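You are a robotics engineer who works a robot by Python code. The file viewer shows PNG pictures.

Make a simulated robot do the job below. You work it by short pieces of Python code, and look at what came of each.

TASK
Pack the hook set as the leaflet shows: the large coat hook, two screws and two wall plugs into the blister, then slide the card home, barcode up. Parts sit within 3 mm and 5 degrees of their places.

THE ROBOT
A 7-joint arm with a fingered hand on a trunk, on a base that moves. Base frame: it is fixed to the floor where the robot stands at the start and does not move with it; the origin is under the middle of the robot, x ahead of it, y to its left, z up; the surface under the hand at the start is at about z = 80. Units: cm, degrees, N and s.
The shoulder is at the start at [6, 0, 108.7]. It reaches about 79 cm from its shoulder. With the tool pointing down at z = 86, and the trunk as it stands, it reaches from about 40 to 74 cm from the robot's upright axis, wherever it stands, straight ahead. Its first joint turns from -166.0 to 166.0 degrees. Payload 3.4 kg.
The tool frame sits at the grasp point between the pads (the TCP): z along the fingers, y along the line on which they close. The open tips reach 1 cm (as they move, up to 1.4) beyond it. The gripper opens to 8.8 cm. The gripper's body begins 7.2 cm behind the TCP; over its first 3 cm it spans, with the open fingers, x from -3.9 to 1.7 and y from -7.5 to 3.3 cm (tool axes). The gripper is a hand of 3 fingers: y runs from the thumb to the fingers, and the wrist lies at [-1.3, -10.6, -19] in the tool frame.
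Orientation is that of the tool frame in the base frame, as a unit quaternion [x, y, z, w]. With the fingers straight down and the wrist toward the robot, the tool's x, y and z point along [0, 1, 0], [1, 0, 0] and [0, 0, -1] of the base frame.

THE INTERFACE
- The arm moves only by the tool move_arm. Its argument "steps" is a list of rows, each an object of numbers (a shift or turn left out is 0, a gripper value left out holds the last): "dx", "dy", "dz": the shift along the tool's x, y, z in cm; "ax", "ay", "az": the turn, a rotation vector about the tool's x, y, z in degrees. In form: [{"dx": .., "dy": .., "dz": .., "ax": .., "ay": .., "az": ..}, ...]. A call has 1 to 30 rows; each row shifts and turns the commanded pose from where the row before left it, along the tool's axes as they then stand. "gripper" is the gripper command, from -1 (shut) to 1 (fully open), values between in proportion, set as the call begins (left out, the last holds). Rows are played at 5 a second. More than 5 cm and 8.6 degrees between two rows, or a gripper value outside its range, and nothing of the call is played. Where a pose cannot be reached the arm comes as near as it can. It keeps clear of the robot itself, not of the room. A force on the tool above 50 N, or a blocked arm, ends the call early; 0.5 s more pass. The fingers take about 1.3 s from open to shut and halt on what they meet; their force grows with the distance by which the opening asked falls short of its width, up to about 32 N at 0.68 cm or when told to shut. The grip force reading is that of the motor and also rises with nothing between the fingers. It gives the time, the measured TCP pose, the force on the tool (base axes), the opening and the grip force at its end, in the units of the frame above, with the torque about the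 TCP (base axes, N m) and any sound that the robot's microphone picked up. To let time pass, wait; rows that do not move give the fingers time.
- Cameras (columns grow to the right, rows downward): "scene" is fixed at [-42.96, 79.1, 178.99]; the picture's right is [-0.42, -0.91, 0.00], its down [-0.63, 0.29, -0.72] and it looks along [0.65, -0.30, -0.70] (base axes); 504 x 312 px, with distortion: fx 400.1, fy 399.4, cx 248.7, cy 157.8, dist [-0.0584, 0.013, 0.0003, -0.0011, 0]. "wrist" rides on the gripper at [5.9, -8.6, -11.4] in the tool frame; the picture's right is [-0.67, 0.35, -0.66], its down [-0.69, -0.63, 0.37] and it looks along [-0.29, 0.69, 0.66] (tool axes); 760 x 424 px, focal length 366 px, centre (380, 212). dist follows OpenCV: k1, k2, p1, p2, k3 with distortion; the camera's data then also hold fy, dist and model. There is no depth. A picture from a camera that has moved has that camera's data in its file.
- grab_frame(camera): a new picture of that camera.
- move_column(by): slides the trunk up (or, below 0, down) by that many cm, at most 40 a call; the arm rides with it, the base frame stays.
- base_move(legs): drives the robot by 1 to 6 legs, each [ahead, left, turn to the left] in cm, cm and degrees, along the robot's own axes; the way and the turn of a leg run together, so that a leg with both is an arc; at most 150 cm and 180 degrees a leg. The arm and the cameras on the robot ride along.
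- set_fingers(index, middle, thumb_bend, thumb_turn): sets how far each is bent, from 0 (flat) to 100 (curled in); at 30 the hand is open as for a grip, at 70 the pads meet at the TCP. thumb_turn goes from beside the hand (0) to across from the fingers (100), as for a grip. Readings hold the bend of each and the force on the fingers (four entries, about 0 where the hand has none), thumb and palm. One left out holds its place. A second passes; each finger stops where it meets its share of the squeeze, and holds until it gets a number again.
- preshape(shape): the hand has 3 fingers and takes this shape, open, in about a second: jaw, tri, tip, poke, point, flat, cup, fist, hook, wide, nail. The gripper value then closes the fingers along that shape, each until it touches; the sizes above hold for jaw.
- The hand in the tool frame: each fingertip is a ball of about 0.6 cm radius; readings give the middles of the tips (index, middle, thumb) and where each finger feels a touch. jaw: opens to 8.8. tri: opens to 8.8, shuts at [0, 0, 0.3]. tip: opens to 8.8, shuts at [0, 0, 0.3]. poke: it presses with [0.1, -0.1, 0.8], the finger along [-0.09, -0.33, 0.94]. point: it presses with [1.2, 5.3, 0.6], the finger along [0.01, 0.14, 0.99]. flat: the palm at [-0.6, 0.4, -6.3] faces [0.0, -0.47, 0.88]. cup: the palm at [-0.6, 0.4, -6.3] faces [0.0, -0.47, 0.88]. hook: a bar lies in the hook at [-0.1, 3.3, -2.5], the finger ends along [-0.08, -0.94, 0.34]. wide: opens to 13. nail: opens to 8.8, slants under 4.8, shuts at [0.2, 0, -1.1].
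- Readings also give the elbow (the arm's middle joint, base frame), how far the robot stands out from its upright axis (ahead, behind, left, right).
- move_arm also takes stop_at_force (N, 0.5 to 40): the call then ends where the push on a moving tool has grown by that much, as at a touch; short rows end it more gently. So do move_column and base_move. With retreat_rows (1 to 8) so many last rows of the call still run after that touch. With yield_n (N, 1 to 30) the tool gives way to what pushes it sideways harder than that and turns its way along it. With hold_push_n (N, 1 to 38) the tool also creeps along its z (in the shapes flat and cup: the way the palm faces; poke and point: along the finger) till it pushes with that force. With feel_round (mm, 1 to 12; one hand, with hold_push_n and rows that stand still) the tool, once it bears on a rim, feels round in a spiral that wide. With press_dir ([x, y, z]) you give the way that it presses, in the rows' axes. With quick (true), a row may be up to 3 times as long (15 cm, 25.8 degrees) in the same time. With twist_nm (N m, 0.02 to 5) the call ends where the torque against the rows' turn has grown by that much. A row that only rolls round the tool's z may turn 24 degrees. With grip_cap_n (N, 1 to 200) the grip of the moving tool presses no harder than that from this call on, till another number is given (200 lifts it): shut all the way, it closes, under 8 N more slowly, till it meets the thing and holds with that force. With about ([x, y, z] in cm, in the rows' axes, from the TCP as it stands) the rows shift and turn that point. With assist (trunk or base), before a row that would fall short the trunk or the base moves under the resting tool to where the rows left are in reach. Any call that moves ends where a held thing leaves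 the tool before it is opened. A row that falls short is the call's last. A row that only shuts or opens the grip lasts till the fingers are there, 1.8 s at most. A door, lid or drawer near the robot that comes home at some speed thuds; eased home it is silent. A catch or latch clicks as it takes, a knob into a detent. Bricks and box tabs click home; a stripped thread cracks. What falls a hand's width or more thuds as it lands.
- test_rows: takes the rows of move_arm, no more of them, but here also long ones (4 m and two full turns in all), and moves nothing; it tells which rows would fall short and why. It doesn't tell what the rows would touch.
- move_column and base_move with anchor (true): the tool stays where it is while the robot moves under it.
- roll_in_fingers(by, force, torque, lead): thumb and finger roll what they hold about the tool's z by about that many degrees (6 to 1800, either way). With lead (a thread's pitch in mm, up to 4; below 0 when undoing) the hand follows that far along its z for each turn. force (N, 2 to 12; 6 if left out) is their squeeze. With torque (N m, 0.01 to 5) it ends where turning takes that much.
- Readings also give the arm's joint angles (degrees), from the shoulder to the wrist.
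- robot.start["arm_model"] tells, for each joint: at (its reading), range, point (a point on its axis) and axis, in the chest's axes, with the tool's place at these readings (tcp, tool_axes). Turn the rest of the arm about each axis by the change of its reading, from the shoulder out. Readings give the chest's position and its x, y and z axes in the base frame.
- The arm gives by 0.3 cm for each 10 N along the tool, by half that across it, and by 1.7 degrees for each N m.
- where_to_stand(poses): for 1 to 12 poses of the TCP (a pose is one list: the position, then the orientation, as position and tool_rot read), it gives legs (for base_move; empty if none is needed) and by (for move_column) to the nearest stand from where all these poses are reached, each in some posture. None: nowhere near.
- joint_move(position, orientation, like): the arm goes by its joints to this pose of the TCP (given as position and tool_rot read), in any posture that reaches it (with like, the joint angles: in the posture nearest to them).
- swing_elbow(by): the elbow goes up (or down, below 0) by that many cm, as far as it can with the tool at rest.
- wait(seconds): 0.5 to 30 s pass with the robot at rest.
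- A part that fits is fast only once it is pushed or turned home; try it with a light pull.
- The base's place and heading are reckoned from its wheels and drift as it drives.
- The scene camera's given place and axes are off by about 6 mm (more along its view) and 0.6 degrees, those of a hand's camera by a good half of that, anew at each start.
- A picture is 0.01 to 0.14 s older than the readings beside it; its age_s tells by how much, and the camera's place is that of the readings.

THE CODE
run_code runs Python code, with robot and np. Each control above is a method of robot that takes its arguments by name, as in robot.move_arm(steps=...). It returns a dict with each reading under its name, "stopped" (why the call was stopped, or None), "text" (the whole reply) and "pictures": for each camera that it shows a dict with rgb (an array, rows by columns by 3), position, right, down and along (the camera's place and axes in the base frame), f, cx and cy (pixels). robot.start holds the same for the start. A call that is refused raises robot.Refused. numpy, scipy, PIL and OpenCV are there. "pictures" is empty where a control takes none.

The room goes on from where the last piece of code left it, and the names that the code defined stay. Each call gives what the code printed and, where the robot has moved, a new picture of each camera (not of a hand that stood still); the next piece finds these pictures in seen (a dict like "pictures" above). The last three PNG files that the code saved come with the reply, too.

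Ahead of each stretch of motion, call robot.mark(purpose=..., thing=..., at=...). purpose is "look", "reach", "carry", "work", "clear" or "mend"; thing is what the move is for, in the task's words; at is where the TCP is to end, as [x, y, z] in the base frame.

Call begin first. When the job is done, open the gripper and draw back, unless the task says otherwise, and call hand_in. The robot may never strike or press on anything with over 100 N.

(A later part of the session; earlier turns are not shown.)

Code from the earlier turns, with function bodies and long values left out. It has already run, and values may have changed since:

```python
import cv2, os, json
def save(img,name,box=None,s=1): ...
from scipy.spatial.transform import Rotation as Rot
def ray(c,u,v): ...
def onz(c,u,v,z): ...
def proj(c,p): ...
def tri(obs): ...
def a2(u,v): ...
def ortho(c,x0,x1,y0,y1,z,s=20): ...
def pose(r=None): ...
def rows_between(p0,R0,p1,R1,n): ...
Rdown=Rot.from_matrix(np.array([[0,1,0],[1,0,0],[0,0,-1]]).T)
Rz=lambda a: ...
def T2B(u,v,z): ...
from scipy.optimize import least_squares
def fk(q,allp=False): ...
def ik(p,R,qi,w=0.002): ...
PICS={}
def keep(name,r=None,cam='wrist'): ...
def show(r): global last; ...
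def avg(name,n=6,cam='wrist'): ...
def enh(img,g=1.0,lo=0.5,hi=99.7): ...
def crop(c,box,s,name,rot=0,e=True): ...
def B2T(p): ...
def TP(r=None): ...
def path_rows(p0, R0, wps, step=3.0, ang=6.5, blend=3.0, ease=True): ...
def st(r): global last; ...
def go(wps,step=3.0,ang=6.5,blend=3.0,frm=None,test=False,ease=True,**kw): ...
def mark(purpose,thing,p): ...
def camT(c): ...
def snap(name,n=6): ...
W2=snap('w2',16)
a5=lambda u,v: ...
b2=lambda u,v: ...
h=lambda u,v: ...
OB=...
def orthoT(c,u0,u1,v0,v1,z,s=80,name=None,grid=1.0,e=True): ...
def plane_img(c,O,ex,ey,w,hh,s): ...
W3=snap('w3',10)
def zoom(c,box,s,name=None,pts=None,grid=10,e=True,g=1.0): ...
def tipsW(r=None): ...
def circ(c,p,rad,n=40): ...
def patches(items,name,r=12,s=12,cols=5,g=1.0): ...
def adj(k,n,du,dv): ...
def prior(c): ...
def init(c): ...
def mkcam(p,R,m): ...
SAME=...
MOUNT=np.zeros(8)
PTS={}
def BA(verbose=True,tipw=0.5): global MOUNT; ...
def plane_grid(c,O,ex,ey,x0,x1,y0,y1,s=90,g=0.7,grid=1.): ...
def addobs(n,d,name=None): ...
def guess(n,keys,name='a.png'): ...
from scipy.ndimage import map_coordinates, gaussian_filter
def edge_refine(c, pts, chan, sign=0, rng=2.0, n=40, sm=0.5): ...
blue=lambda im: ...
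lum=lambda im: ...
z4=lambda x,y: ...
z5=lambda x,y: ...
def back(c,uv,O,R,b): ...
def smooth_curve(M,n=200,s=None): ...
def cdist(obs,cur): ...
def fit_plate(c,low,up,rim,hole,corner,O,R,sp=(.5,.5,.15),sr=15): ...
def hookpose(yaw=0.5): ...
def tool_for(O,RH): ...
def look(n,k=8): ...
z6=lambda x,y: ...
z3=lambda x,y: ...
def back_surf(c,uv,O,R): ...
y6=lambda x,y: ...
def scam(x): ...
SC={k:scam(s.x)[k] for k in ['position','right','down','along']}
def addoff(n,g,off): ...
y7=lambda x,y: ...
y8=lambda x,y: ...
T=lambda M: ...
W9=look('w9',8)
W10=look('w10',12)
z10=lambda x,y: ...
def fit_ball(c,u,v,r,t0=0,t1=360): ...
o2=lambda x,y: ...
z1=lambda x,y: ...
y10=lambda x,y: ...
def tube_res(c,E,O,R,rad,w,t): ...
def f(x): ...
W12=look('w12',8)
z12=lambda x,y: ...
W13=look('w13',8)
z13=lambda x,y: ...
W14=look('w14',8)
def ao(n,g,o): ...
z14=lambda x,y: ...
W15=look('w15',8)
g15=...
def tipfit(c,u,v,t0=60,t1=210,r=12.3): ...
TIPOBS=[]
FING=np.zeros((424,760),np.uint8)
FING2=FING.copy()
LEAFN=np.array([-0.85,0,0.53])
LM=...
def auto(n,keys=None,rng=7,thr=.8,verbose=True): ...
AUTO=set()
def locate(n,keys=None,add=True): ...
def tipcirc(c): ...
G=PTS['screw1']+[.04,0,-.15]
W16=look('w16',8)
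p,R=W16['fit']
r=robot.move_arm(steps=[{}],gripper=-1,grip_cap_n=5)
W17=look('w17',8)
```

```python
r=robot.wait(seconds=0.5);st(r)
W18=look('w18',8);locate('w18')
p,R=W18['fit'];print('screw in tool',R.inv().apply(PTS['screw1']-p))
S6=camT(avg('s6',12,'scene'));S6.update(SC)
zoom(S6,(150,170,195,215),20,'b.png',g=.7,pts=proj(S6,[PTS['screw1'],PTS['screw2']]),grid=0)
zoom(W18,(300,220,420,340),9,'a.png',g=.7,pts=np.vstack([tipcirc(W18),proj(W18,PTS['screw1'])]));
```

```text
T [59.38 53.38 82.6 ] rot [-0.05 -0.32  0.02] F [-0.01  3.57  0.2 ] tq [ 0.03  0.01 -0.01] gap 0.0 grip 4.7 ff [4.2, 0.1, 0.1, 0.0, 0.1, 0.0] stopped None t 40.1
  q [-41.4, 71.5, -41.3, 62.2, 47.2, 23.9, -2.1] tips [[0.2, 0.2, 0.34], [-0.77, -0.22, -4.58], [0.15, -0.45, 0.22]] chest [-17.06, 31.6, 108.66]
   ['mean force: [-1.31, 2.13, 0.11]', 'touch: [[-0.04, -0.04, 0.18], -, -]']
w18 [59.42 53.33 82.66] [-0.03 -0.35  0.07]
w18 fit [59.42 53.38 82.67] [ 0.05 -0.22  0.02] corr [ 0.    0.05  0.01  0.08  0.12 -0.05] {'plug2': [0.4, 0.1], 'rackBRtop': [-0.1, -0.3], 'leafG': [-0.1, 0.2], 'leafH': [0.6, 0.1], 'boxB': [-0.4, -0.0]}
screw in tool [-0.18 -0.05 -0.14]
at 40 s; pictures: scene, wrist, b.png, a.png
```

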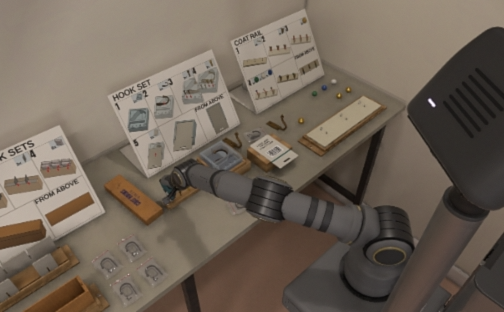

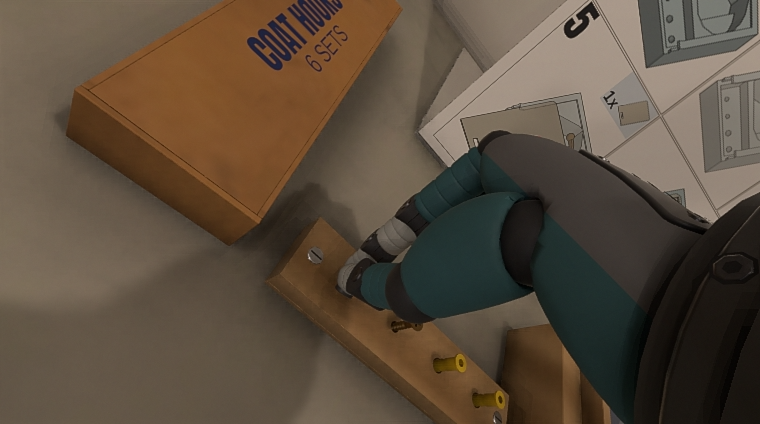

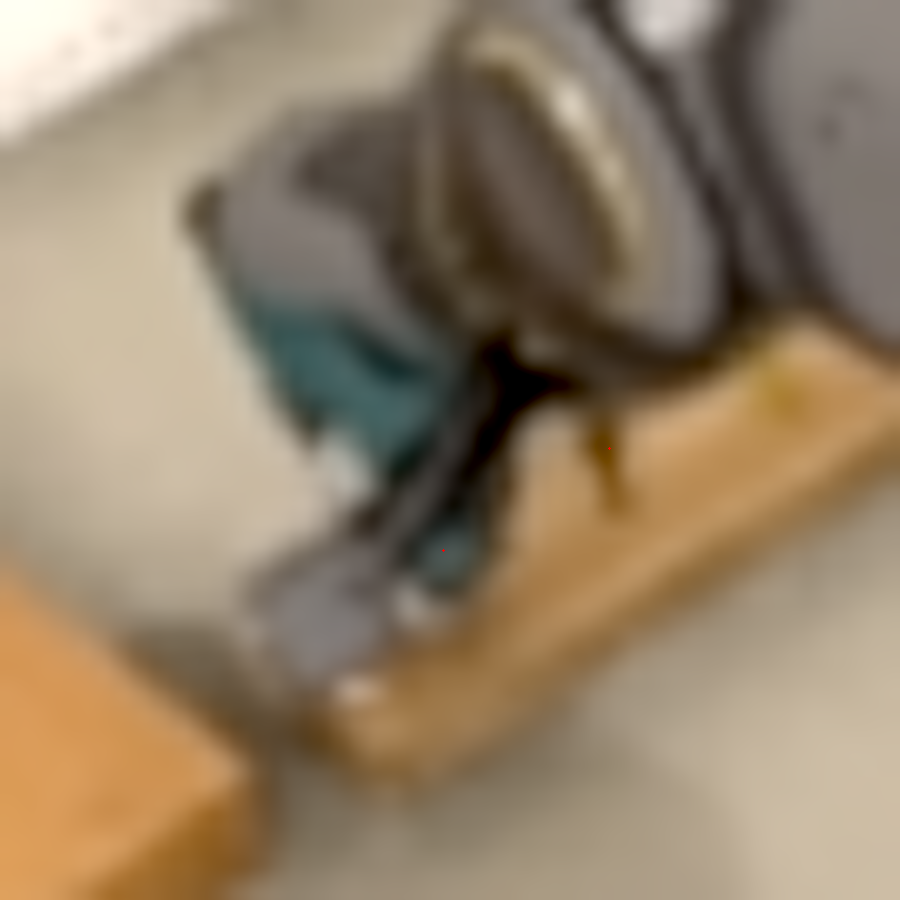

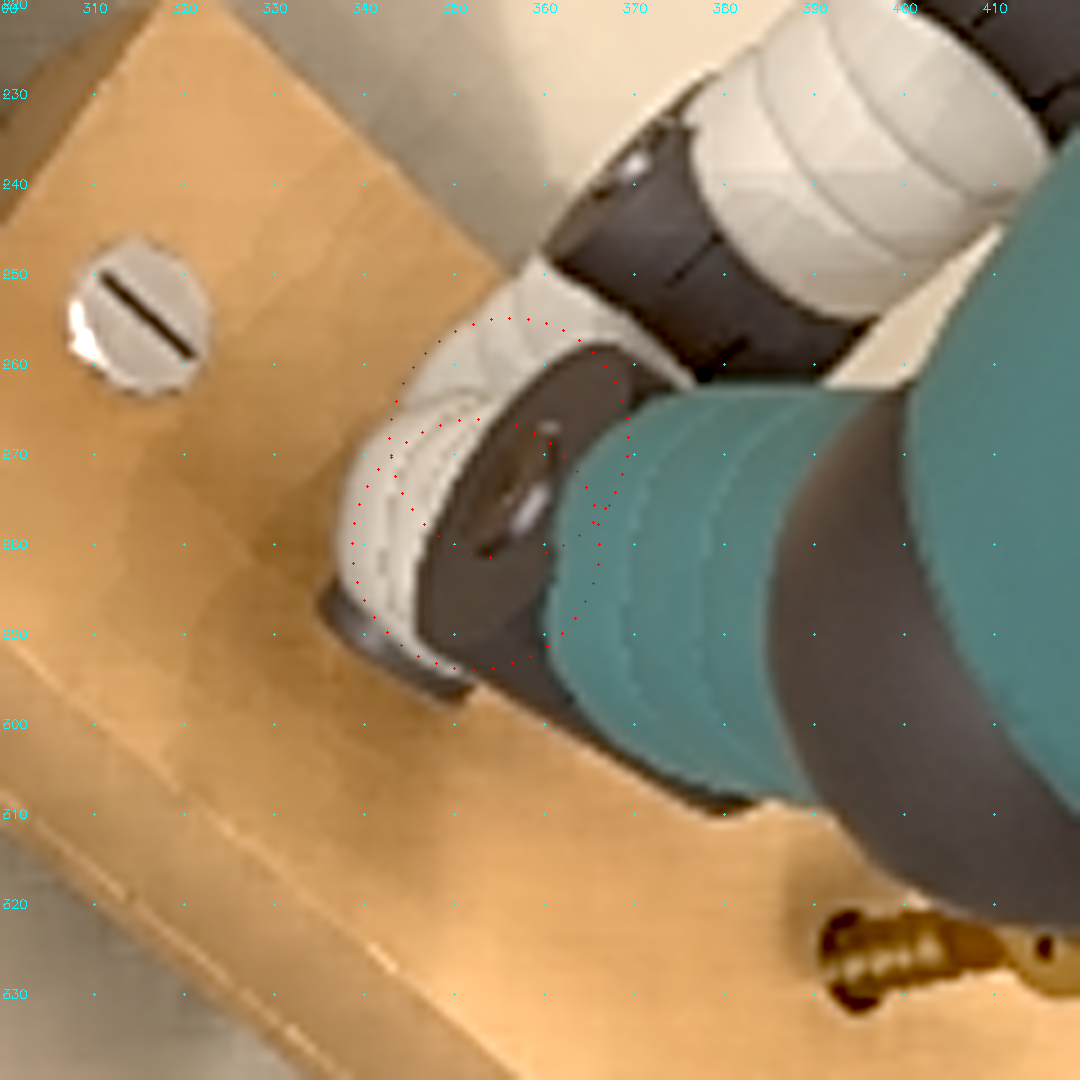

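```python
mark('mend','first screw',[59.39,53.12,82.66])
r=robot.move_arm(steps=[{},{}]+rows_between(np.zeros(3),Rdown,np.array([0,-.17,0]),Rdown,1),gripper=-0.65);st(r)
W19=look('w19',8);locate('w19')
p,R=W19['fit'];print('screw in tool',R.inv().apply(PTS['screw1']-p))
zoom(W19,(300,220,420,340),9,'a.png',g=.7,pts=np.vstack([tipcirc(W19),proj(W19,PTS['screw1'])]));
```

```text
T [59.39 52.97 82.68] rot [-0.05 -0.32  0.02] F [ 0.51 -0.37 -0.1 ] tq [-0.    0.02  0.  ] gap 1.63 grip 0.1 ff [0.0, 0.0, 0.0, 0.1, 0.1, 0.1] stopped None t 41.8
  q [-41.0, 71.2, -41.0, 62.5, 47.2, 23.6, -2.8] tips [[-0.03, 1.41, 0.32], [-0.71, -0.29, -3.97], [0.04, -1.42, 0.29]] chest [-17.05, 31.56, 108.66]
   ["joints allow a turn about the tool's z of: [40.0, -60.0]"]
w19 [59.41 52.94 82.69] [ 0.02 -0.36  0.03]
w19 fit [59.45 52.99 82.68] [ 0.1  -0.26  0.04] corr [ 0.04  0.05 -0.    0.08  0.1   0.01] {'rackscrewL': [-0.0, 0.2], 'plug2': [0.2, 0.1], 'rackBRtop': [-0.1, -0.3], 'leafG': [-0.2, 0.1], 'leafH': [0.7, -0.0], 'boxB': [-0.1, -0.1]}
screw in tool [ 0.21 -0.08 -0.12]
at 42 s; pictures: scene, wrist, a.png
```

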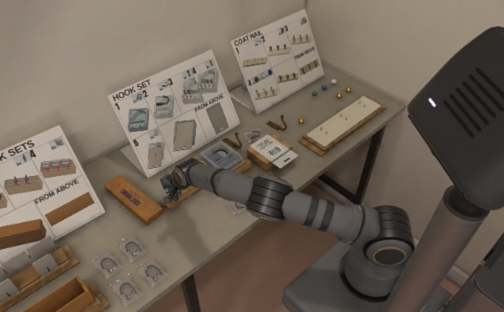

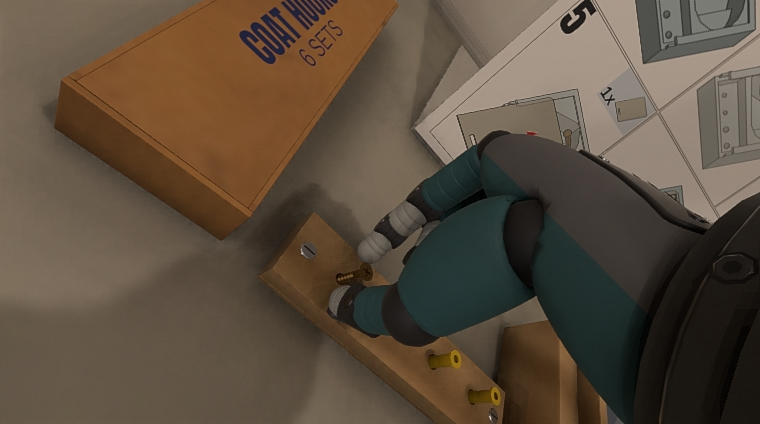

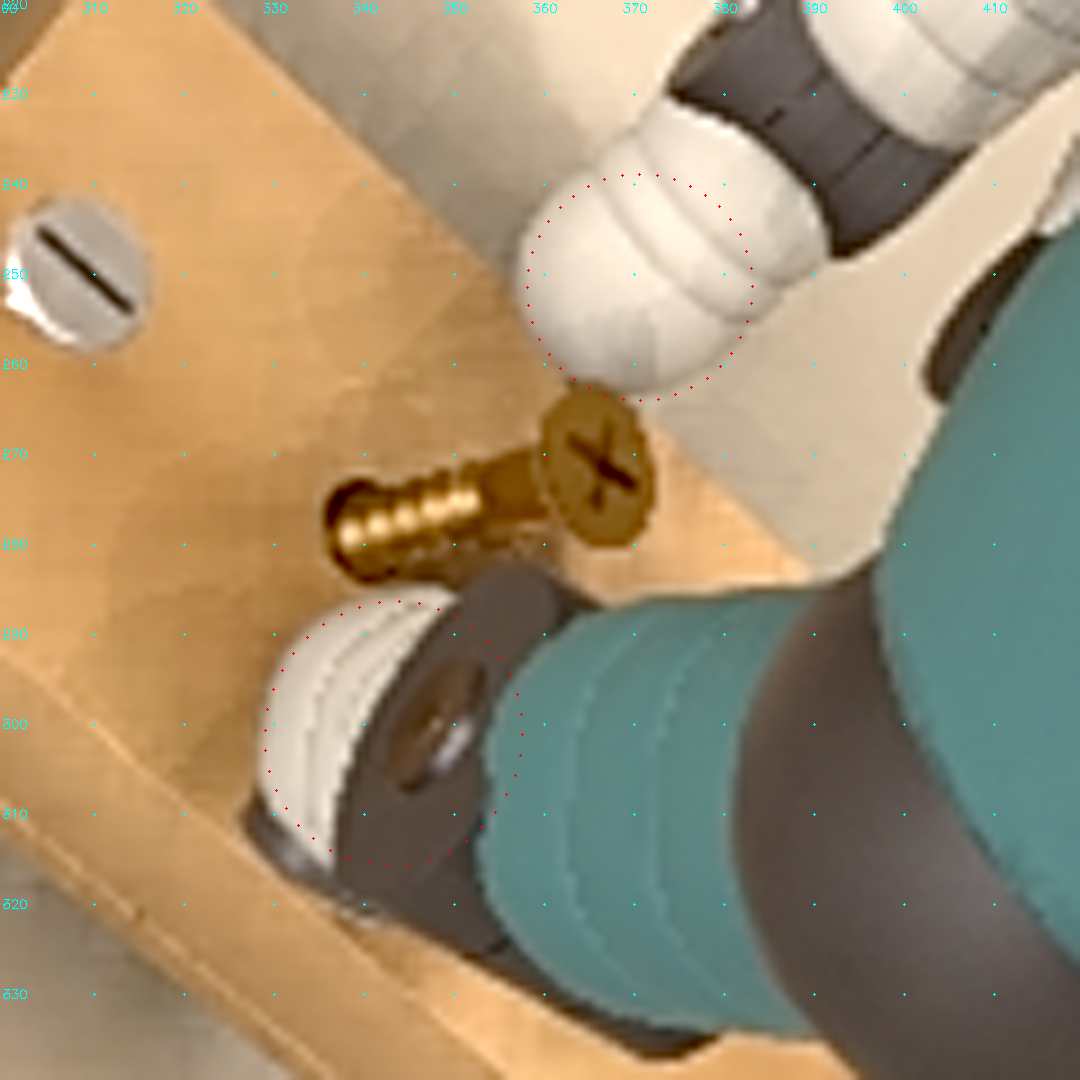

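```python
hd=onz(W19,366.2,271.3,82.81);ho=onz(W19,340.2,278.4,81.45)
print(hd,ho,R.inv().apply(hd-p))
for z in (82.9,83.0,83.1): print(onz(W19,366.2,271.3,z))
S7=camT(avg('s7',12,'scene'));S7.update(SC)
im=np.hstack([zoom(W16,(335,258,380,295),16,g=.6,grid=5),zoom(W19,(332,254,377,291),16,g=.6,grid=5)]);save(im,'a.png')
```

```text
[59.54 52.93 82.81] [59.34 53.21 81.45] [-0.06  0.09 -0.13]
[59.47 52.98 82.9 ]
[59.39 53.03 83.  ]
[59.31 53.08 83.1 ]
at 42 s; pictures: a.png
```

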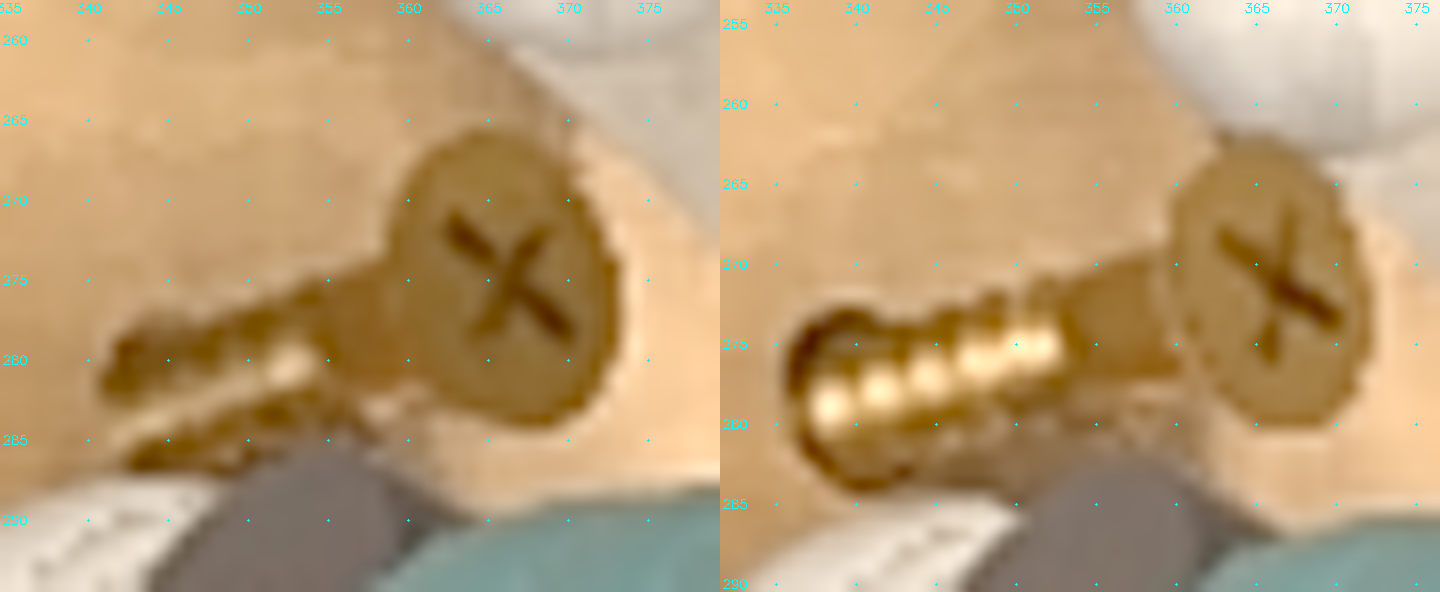

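```python
r=robot.move_arm(steps=[{}],gripper=-1,grip_cap_n=2);st(r)
r=robot.wait(seconds=0.7);st(r)
W20=look('w20',8);locate('w20')
zoom(W20,(300,220,420,340),9,'a.png',g=.7,pts=np.vstack([tipcirc(W20),proj(W20,PTS['screw1'])]));
```

```text
T [59.36 52.97 82.67] rot [-0.05 -0.32  0.02] F [-1.17  0.27  0.6 ] tq [-0.01 -0.01  0.  ] gap 0.0 grip 1.7 ff [1.9, 0.0, 0.0, 0.0, 2.6, 0.0] stopped None t 43.2
  q [-41.0, 71.2, -41.0, 62.5, 47.2, 23.7, -2.8] tips [[0.07, 0.57, 0.26], [-0.72, -0.31, -4.19], [-0.09, -0.6, 0.37]] chest [-17.06, 31.56, 108.66]
   ['mean force: [0.02, -0.08, 0.1]', 'touch: [[0.14, 0.38, 0.05], -, [0.06, -0.12, 0.33]]', "joints allow a turn about the tool's z of: [40.0, -60.0]"]
T [59.37 52.97 82.67] rot [-0.05 -0.32  0.02] F [-0.23  0.6  -0.3 ] tq [-0.03  0.02  0.01] gap 0.0 grip 1.8 ff [2.0, 0.1, 0.0, 0.0, 2.7, 0.0] stopped None t 43.9
  q [-41.0, 71.2, -41.0, 62.5, 47.2, 23.7, -2.8] tips [[0.07, 0.57, 0.26], [-0.72, -0.31, -4.19], [-0.09, -0.6, 0.37]] chest [-17.06, 31.56, 108.66]
   ['mean force: [-0.76, -0.24, 0.44]', 'touch: [[0.16, 0.43, -0.02], -, [0.04, -0.1, 0.2]]']
w20 [59.39 52.93 82.67] [ 0.   -0.34  0.03]
w20 fit [59.44 52.98 82.67] [ 0.05 -0.21  0.05] corr [ 0.05  0.05 -0.    0.05  0.12  0.01] {'rackscrewL': [-0.0, 0.1], 'plug2': [0.2, 0.1], 'rackBRtop': [-0.1, -0.2], 'leafG': [-0.2, 0.1], 'leafH': [0.7, 0.0], 'boxB': [-0.2, -0.1]}
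at 44 s; pictures: scene, wrist, a.png
```

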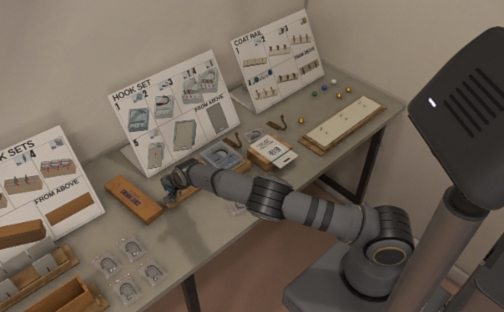

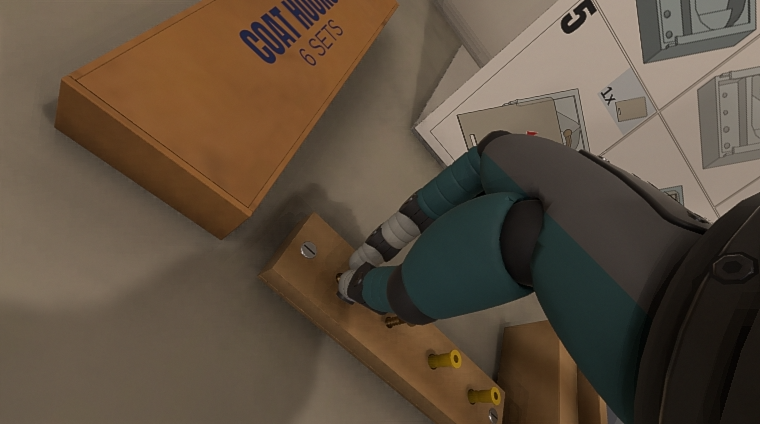

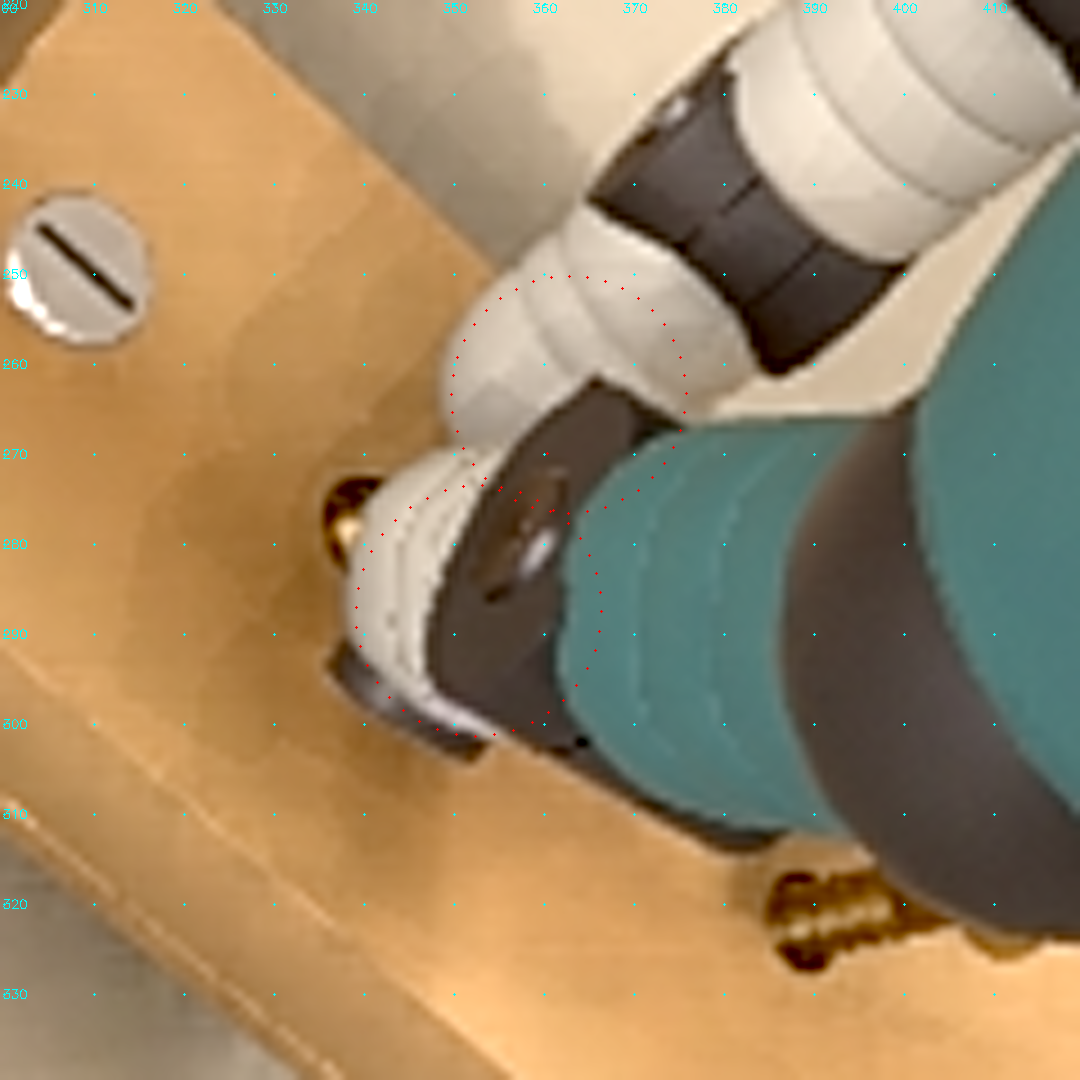

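```python
p,R=W20['fit']
mark('carry','first screw',[56.5,35.3,87.4])
go([(p+[-.03,.12,.8],R),(p+[-.03,.12,2.6],R)],step=.6,blend=.3,frm=(p,R))
W21=look('w21',10);locate('w21')
zoom(W21,(280,230,400,340),10,'a.png',g=.7,pts=tipcirc(W21))
S7=camT(avg('s7',12,'scene'));S7.update(SC);zoom(S7,(150,160,195,215),18,'b.png',g=.7,grid=0);
```

```text
T [59.39 53.09 85.21] rot [-0.12 -0.23  0.02] F [-0.09 -0.29 -0.9 ] tq [ 0.04 -0.04 -0.01] gap 0.0 grip 1.7 ff [2.4, 0.0, 0.0, 0.0, 2.3, 0.0] stopped None t 45.7
  q [-42.1, 68.2, -42.4, 63.7, 45.9, 25.9, -2.1] tips [[0.07, 0.57, 0.26], [-0.72, -0.31, -4.19], [-0.09, -0.6, 0.37]] chest [-17.05, 31.56, 108.66]
   ['touch: [[0.07, 0.32, 0.14], -, [0.03, -0.04, 0.11]]', "joints allow a turn about the tool's z of: [40.0, -60.0]"]
w21 [59.43 53.12 85.28] [-0.07 -0.29  0.05]
w21 fit [59.44 53.14 85.23] [ 0.05 -0.36  0.09] corr [ 0.    0.02 -0.05  0.12 -0.08  0.04] {'rackscrewL': [0.0, 0.1], 'plug2': [0.0, 0.1], 'rackBRtop': [-0.2, -0.1], 'leafH': [0.1, 0.0], 'boxC': [-0.0, -0.1]}
at 46 s; pictures: scene, wrist, a.png, b.png
```

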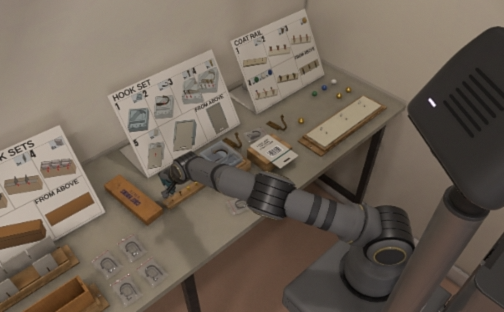

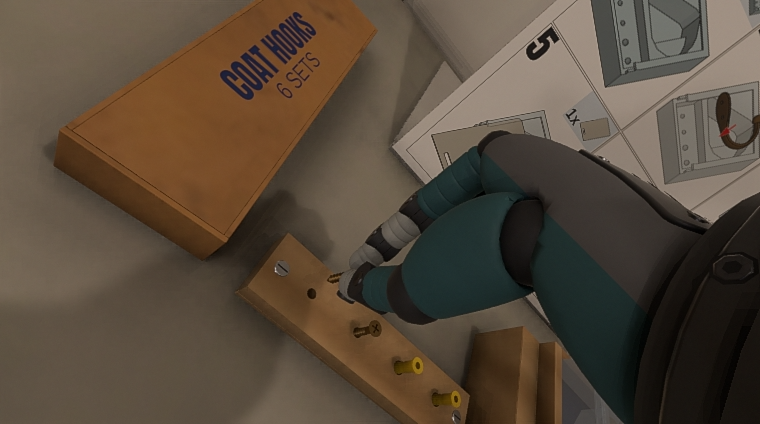

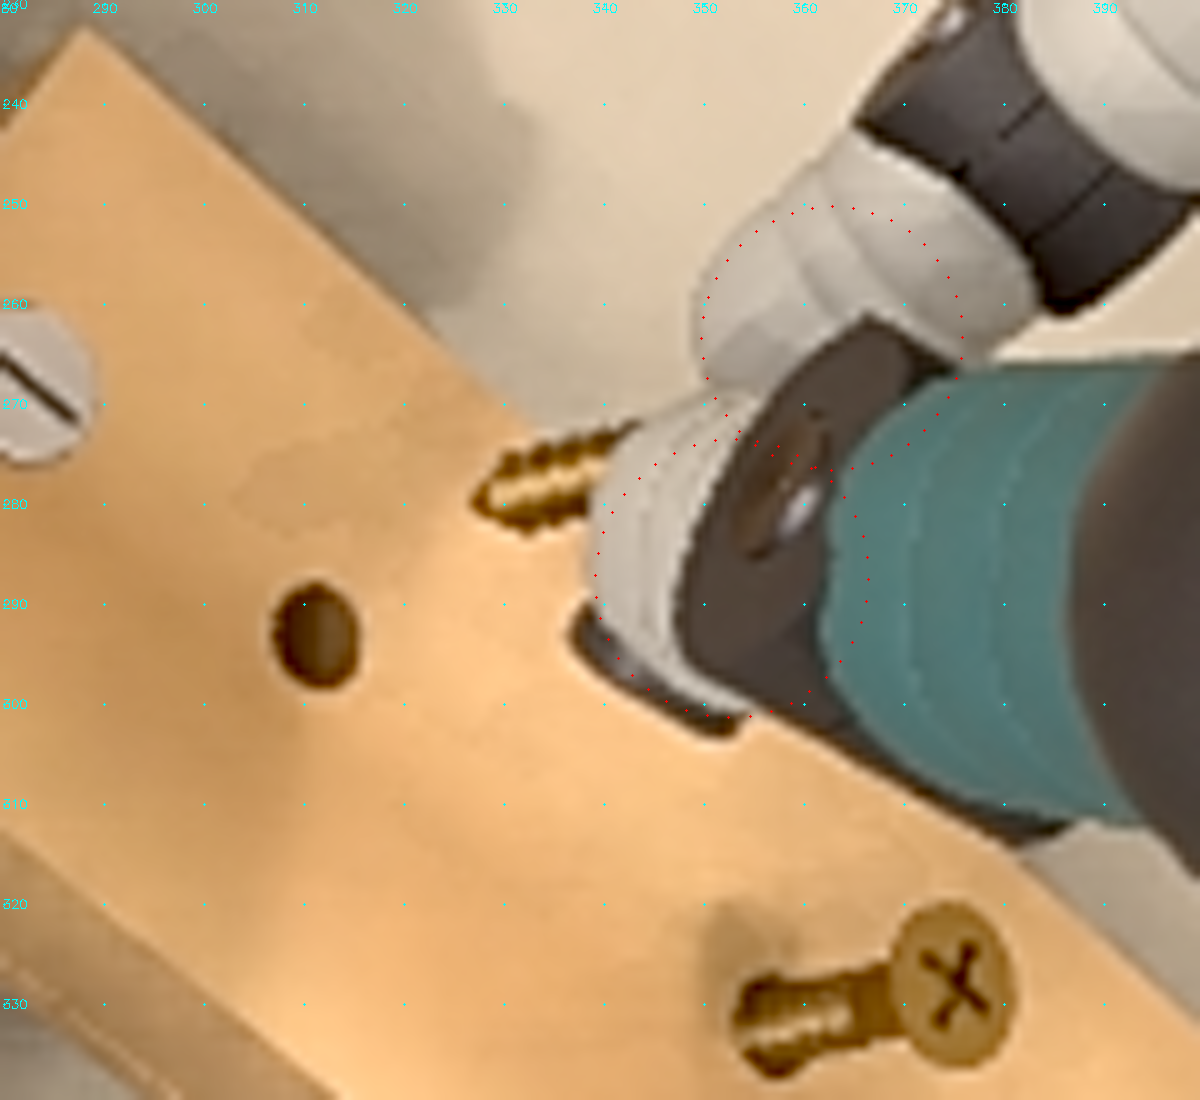

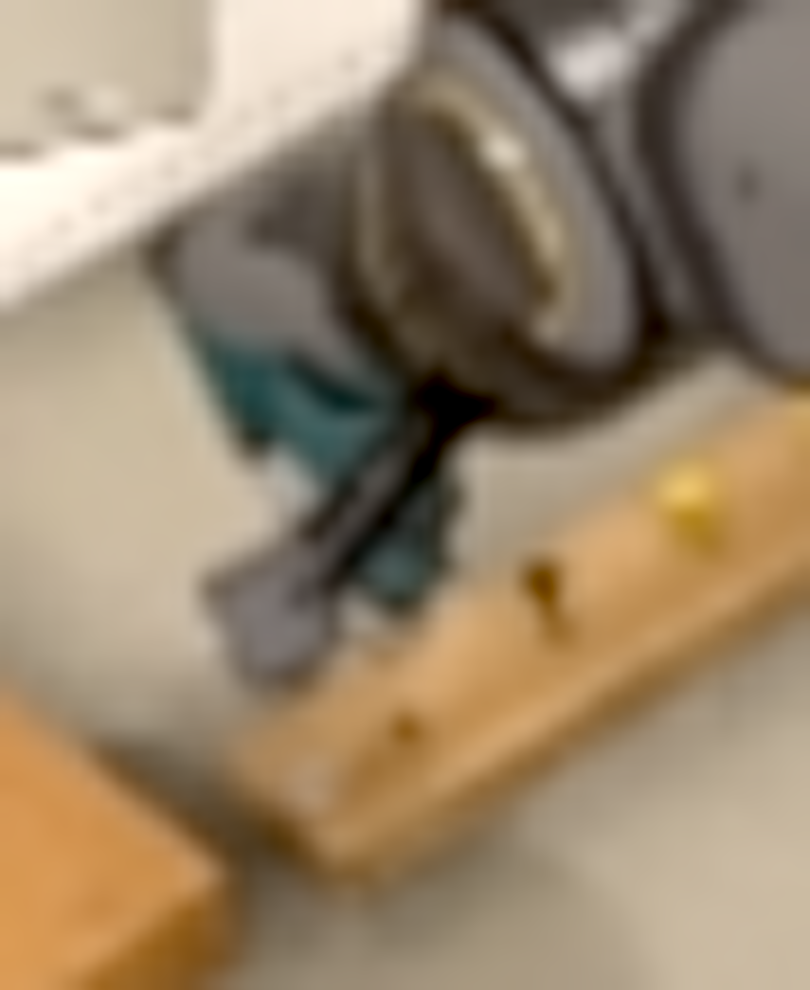

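```python
C0=mkcam(np.zeros(3),Rot.identity(),MOUNT)
def onax(c,u,v,ax,val):
    o,d=ray(c,u,v);return o+d*(val-o[ax])/d[ax]
for z in (1.7,1.8,1.9,2.0,2.1,2.2,2.3): print(z,onax(C0,326.8,279.8,2,z))
print('thumb DIP',onax(C0,358.5,278.3,0,.75),onax(C0,358.5,278.3,0,.65),'index DIP',onax(C0,374.5,232,0,.65),onax(C0,374.5,232,0,.55))
print('open thumb DIP',onax(C0,346,303.5,0,.75),'nail',onax(C0,337,293,0,.45),onax(C0,351,303.5,0,-.45))
addobs('w21',{'screw2':(375.2,328.2)});print(onz(W21,375.2,328.2,82.8),onz(W21,311.2,293.2,81.45))
zoom(W21,(320,265,350,290),36,'a.png',g=.6,grid=5)
im=np.hstack([orthoT(c,53.5,59.5,27.5,38,85.85,72) for c in (W10,W13)]);save(im,'b.png')
for c in (W2,W10,W12,W13): print(c['position'])
```

```text
1.7 [ 0.54 -0.32  1.7 ]
1.8 [ 0.5  -0.25  1.8 ]
1.9 [ 0.46 -0.19  1.9 ]
2.0 [ 0.42 -0.13  2.  ]
2.1 [ 0.38 -0.06  2.1 ]
2.2 [0.34 0.   2.2 ]
2.3 [0.3  0.06 2.3 ]
thumb DIP [ 0.75 -1.37 -1.42] [ 0.65 -1.23 -1.22] index DIP [ 0.65  1.62 -0.53] [ 0.55  1.82 -0.31]
open thumb DIP [ 0.75 -2.5  -1.46] nail [ 0.45 -1.36  0.27] [-0.45 -1.11  0.55]
[59.4  49.95 82.8 ] [59.33 53.2  81.45]
[ 47.93  36.22 105.7 ]
[ 48.75  38.5  104.27]
[52.42 36.68 98.12]
[52.49 35.62 97.66]
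at 46 s; pictures: a.png, b.png
```

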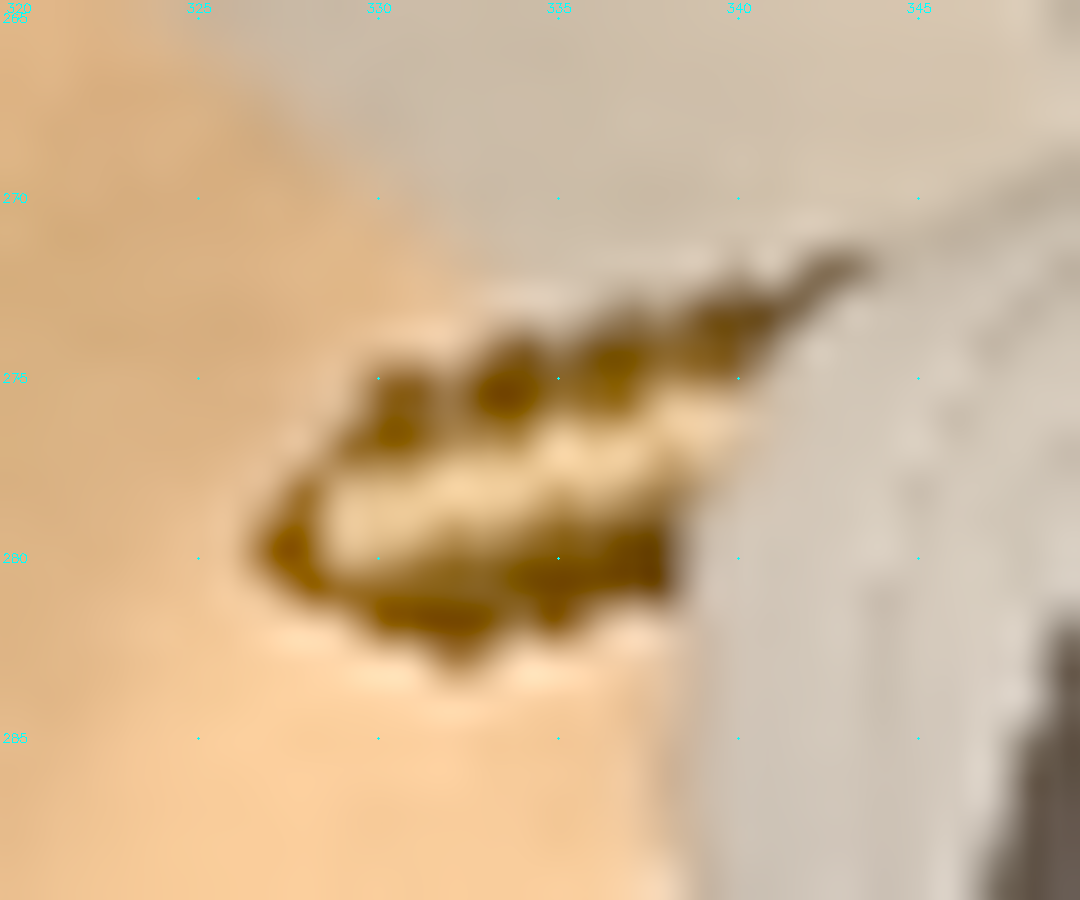

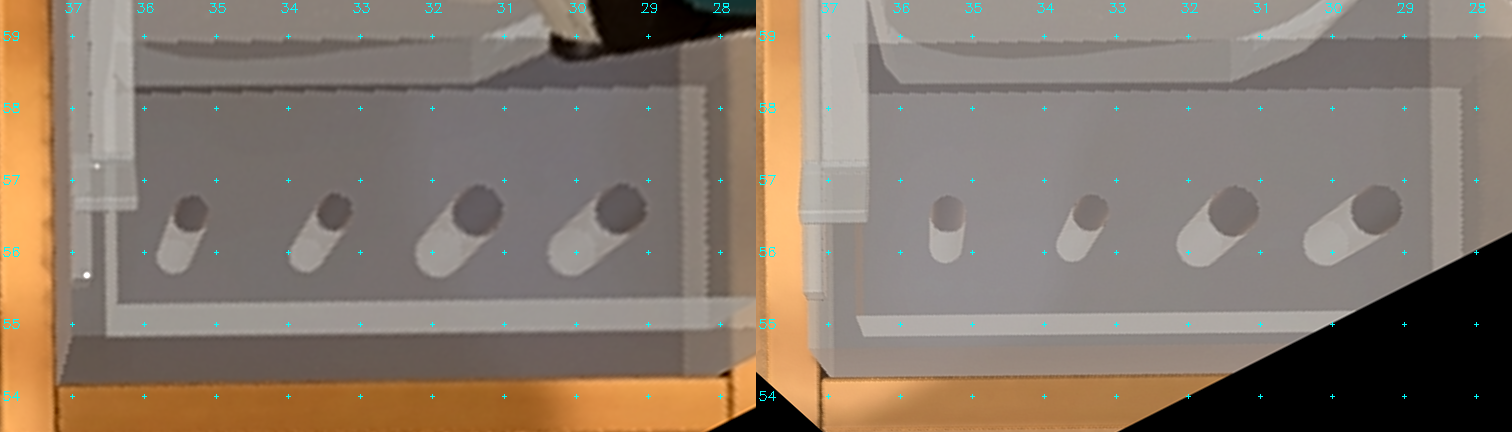

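```python
import matplotlib
matplotlib.use('Agg')
import matplotlib.pyplot as plt
def prof(c,a,b,offs,ch=1):
    a=np.array(a,float);b=np.array(b,float);L=np.linalg.norm(b-a);t=(b-a)/L;nn=np.array([-t[1],t[0]]);s=np.arange(-3,L+3,.1);im=np.asarray(c['rgb'],float)[...,ch]
    return s,[map_coordinates(im,[a[1]+s*t[1]+o*nn[1],a[0]+s*t[0]+o*nn[0]],order=3) for o in offs]
fig,ax=plt.subplots(4,1,figsize=(12,14))
for x,(c,a,b) in zip(ax,[(W21,(326.8,279.8),(342,276.2)),(W19,(340.2,278.4),(366.2,271.3)),(W16,(345,283.5),(366.2,275.1)),(W21,(357,332),(375.2,328.2))]):
    s,ps_=prof(c,a,b,[-4,-3.3,0,3.3,4])
    for q,l in zip(ps_,[-4,-3.3,0,3.3,4]): x.plot(s,q,label=str(l))
    x.set_xticks(np.arange(-3,28,1));x.grid();x.legend()
plt.tight_layout();plt.savefig('a.png',dpi=90);plt.close()
# leaflet icon and step drawings, rectified
n=LEAFN
LO=PTS['leafL'];ey=PTS['leafG']-PTS['leafL'];ey/=np.linalg.norm(ey);ex=PTS['leafL']-PTS['leafH'];ex-=ex@ey*ey;ex/=np.linalg.norm(ex);print(ex,ey)
im=np.hstack([enh(plane_img(c,LO+ex*10+ey*12,ex,ey,21,15,36)) for c in (W14,W2)]);save(im,'b.png')
```

```text
Traceback (most recent call last):
  File "code54", line 2, in <module>
    import matplotlib
ModuleNotFoundError: No module named 'matplotlib'
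at 46 s; pictures: none, as the robot has not moved
```

```python
def prof(c,a,b,offs,ch=1):
    a=np.array(a,float);b=np.array(b,float);L=np.linalg.norm(b-a);t=(b-a)/L;nn=np.array([-t[1],t[0]]);s=np.arange(-3,L+3,.1);im=np.asarray(c['rgb'],float)[...,ch]
    return s,[map_coordinates(im,[a[1]+s*t[1]+o*nn[1],a[0]+s*t[0]+o*nn[0]],order=3) for o in offs]
strips=[]
for (c,a,b) in [(W21,(326.8,279.8),(342,276.2)),(W19,(340.2,278.4),(366.2,271.3)),(W16,(345,283.5),(366.2,275.1)),(W21,(357,332),(375.2,328.2))]:
    a=np.array(a);b=np.array(b);b=a+(b-a)/np.linalg.norm(b-a)*30
    s,ps_=prof(c,a,b,np.arange(-6,6,.1));M=np.array(ps_)[:,:360]
    im=np.repeat(enh(cv2.resize(M,None,fx=3,fy=2.5),.7)[...,None],3,2).astype(np.uint8).copy()
    for k in range(0,31): cv2.line(im,(int((k+3)*30),0),(int((k+3)*30),12 if k%5 else 30),(255,0,0),1)
    strips.append(im)
save(np.vstack(strips),'a.png')
LO=PTS['leafL'];ey=PTS['leafG']-PTS['leafL'];ey/=np.linalg.norm(ey);ex=PTS['leafL']-PTS['leafH'];ex-=ex@ey*ey;ex/=np.linalg.norm(ex);print(ex,ey)
im=np.hstack([enh(plane_img(c,LO+ex*10+ey*12,ex,ey,21,15,40)) for c in (W14,W2)]);save(im,'b.png')
```

```text
[ 0.02 -1.   -0.02] [ 0.5  -0.    0.86]
at 46 s; pictures: a.png, b.png
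```

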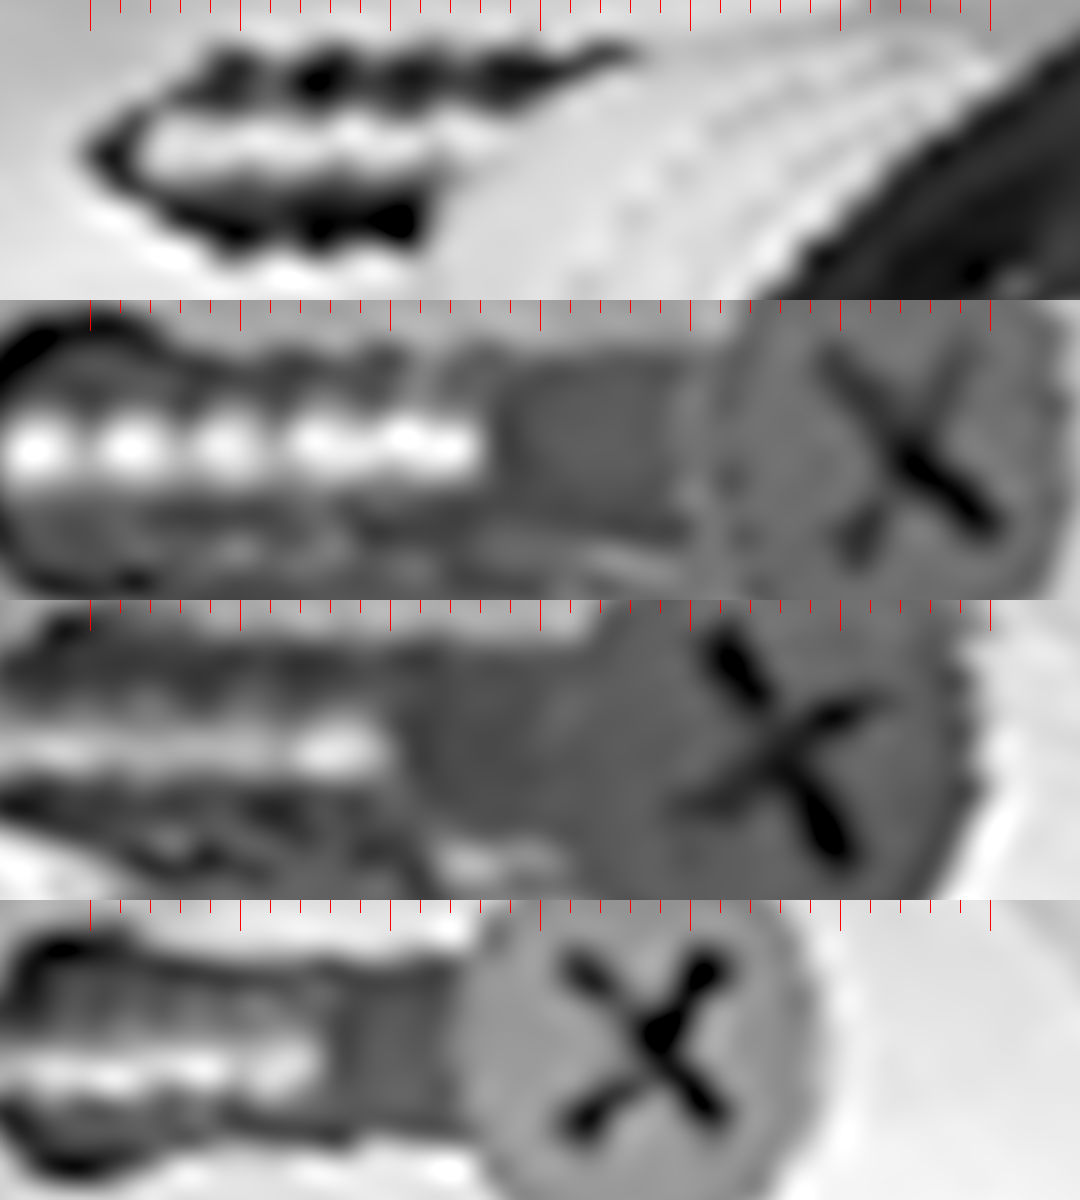

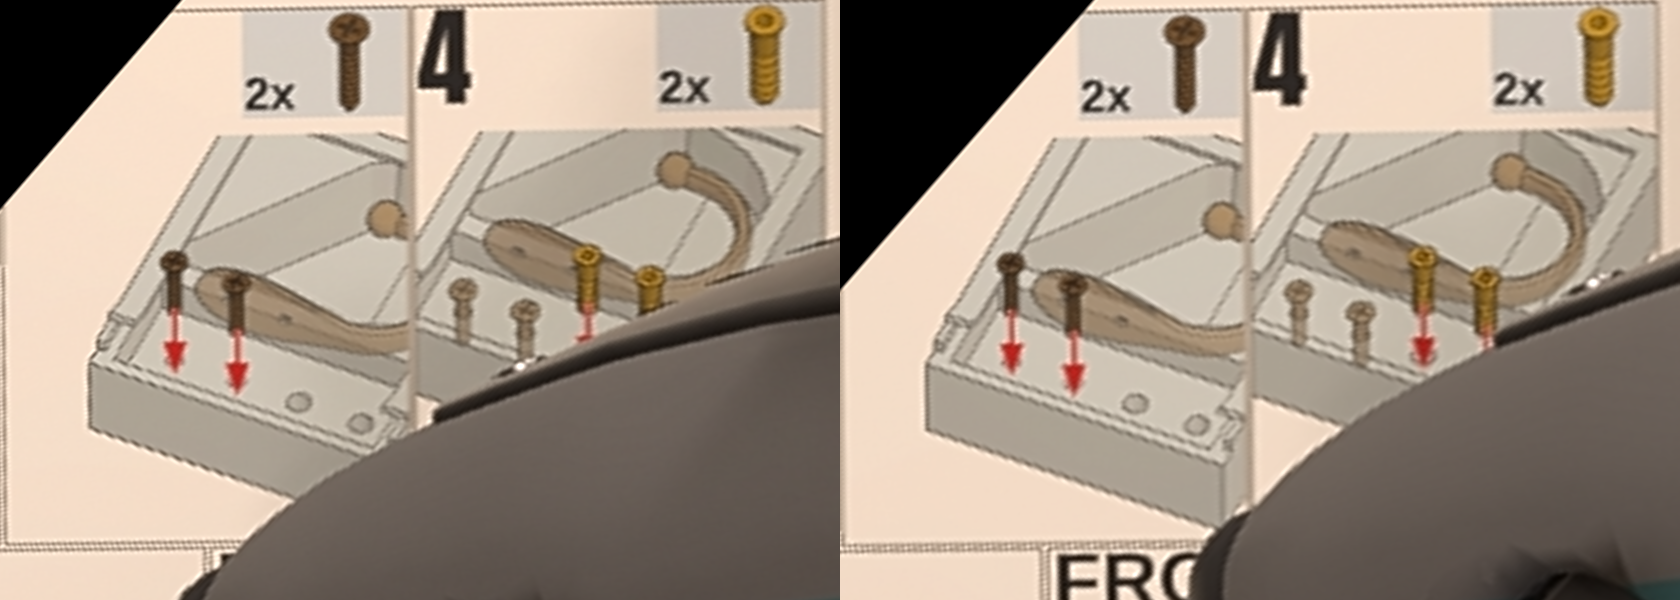

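```python
def part_pose(uv,head,L):
    o,d=ray(C0,*uv);w=o-head;b=w@d;t=-b+np.sqrt(b*b-(w@w-L*L));tip=o+d*t
    return tip,(tip-head)/L
def plumb(axis,yaw=0):
    R=Rz(yaw)*Rdown;a=R.apply(axis);k=np.cross(a,[0,0,-1]);s=np.linalg.norm(k)
    return (Rot.from_rotvec(k/s*np.arcsin(s)) if s>1e-9 else Rot.identity())*R
HEAD=np.array([0.05,0.12,-0.13])
tipT,axT=part_pose((326.8,279.8),HEAD,2.38);Rt=plumb(axT);print(tipT,axT,np.degrees((Rt*Rdown.inv()).as_rotvec()))
hov=PTS['H1']+[-.2,.1,0.9]-Rt.apply(tipT);print(hov)
p,R=W21['fit']
go([([59,50,91],R),([56.6,36.5,91.3],Rt),(hov,Rt)],step=2.2,blend=2.5,frm=(p,R))
W22=look('w22',10);locate('w22')
p,R=W22['fit'];print('tip',p+R.apply(tipT),'H1',PTS['H1'])
zoom(W22,(270,230,400,350),10,'a.png',g=.8,pts=np.vstack([proj(C0,tipT),proj(W22,PTS['H1'])]));
```

```text
[0.33 0.02 2.23] [ 0.12 -0.04  0.99] [-6.79 -2.4   0.  ]
[56.22 35.38 88.99]
T [56.14 35.37 88.89] rot [-6.75 -2.23  0.14] F [ 0.32 -0.63  0.4 ] tq [-0.04 -0.01 -0.04] gap 0.0 grip 1.9 ff [2.2, 0.0, 0.0, 0.0, 2.3, 0.1] stopped None t 48.6
  q [-23.9, 46.0, -29.1, 89.9, 48.0, 12.5, -37.0] tips [[0.07, 0.57, 0.26], [-0.71, -0.33, -4.32], [-0.06, -0.64, 0.2]] chest [-16.93, 31.49, 108.75]
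   ['touch: [[0.03, 0.46, 0.2], -, [-0.08, -0.04, 0.15]]', "joints allow a turn about the tool's z of: [90.0, -80.0]"]
w22 [56.23 35.38 88.95] [-6.77 -2.24  0.21]
w22 fit [56.22 35.36 89.04] [-6.76 -2.23  0.23] corr [-0.01 -0.02  0.1   0.    0.01  0.02] {'rackscrewR': [-0.0, 0.2], 'plug1': [0.1, -0.1], 'plug2': [-0.0, -0.1], 'screw2': [-0.1, -0.0], 'rackBRtop': [0.3, 0.0], 'leafL': [-0.0, 0.0]}
tip [56.33 35.43 86.79] H1 [56.53 35.35 85.84]
at 49 s; pictures: scene, wrist, a.png
```

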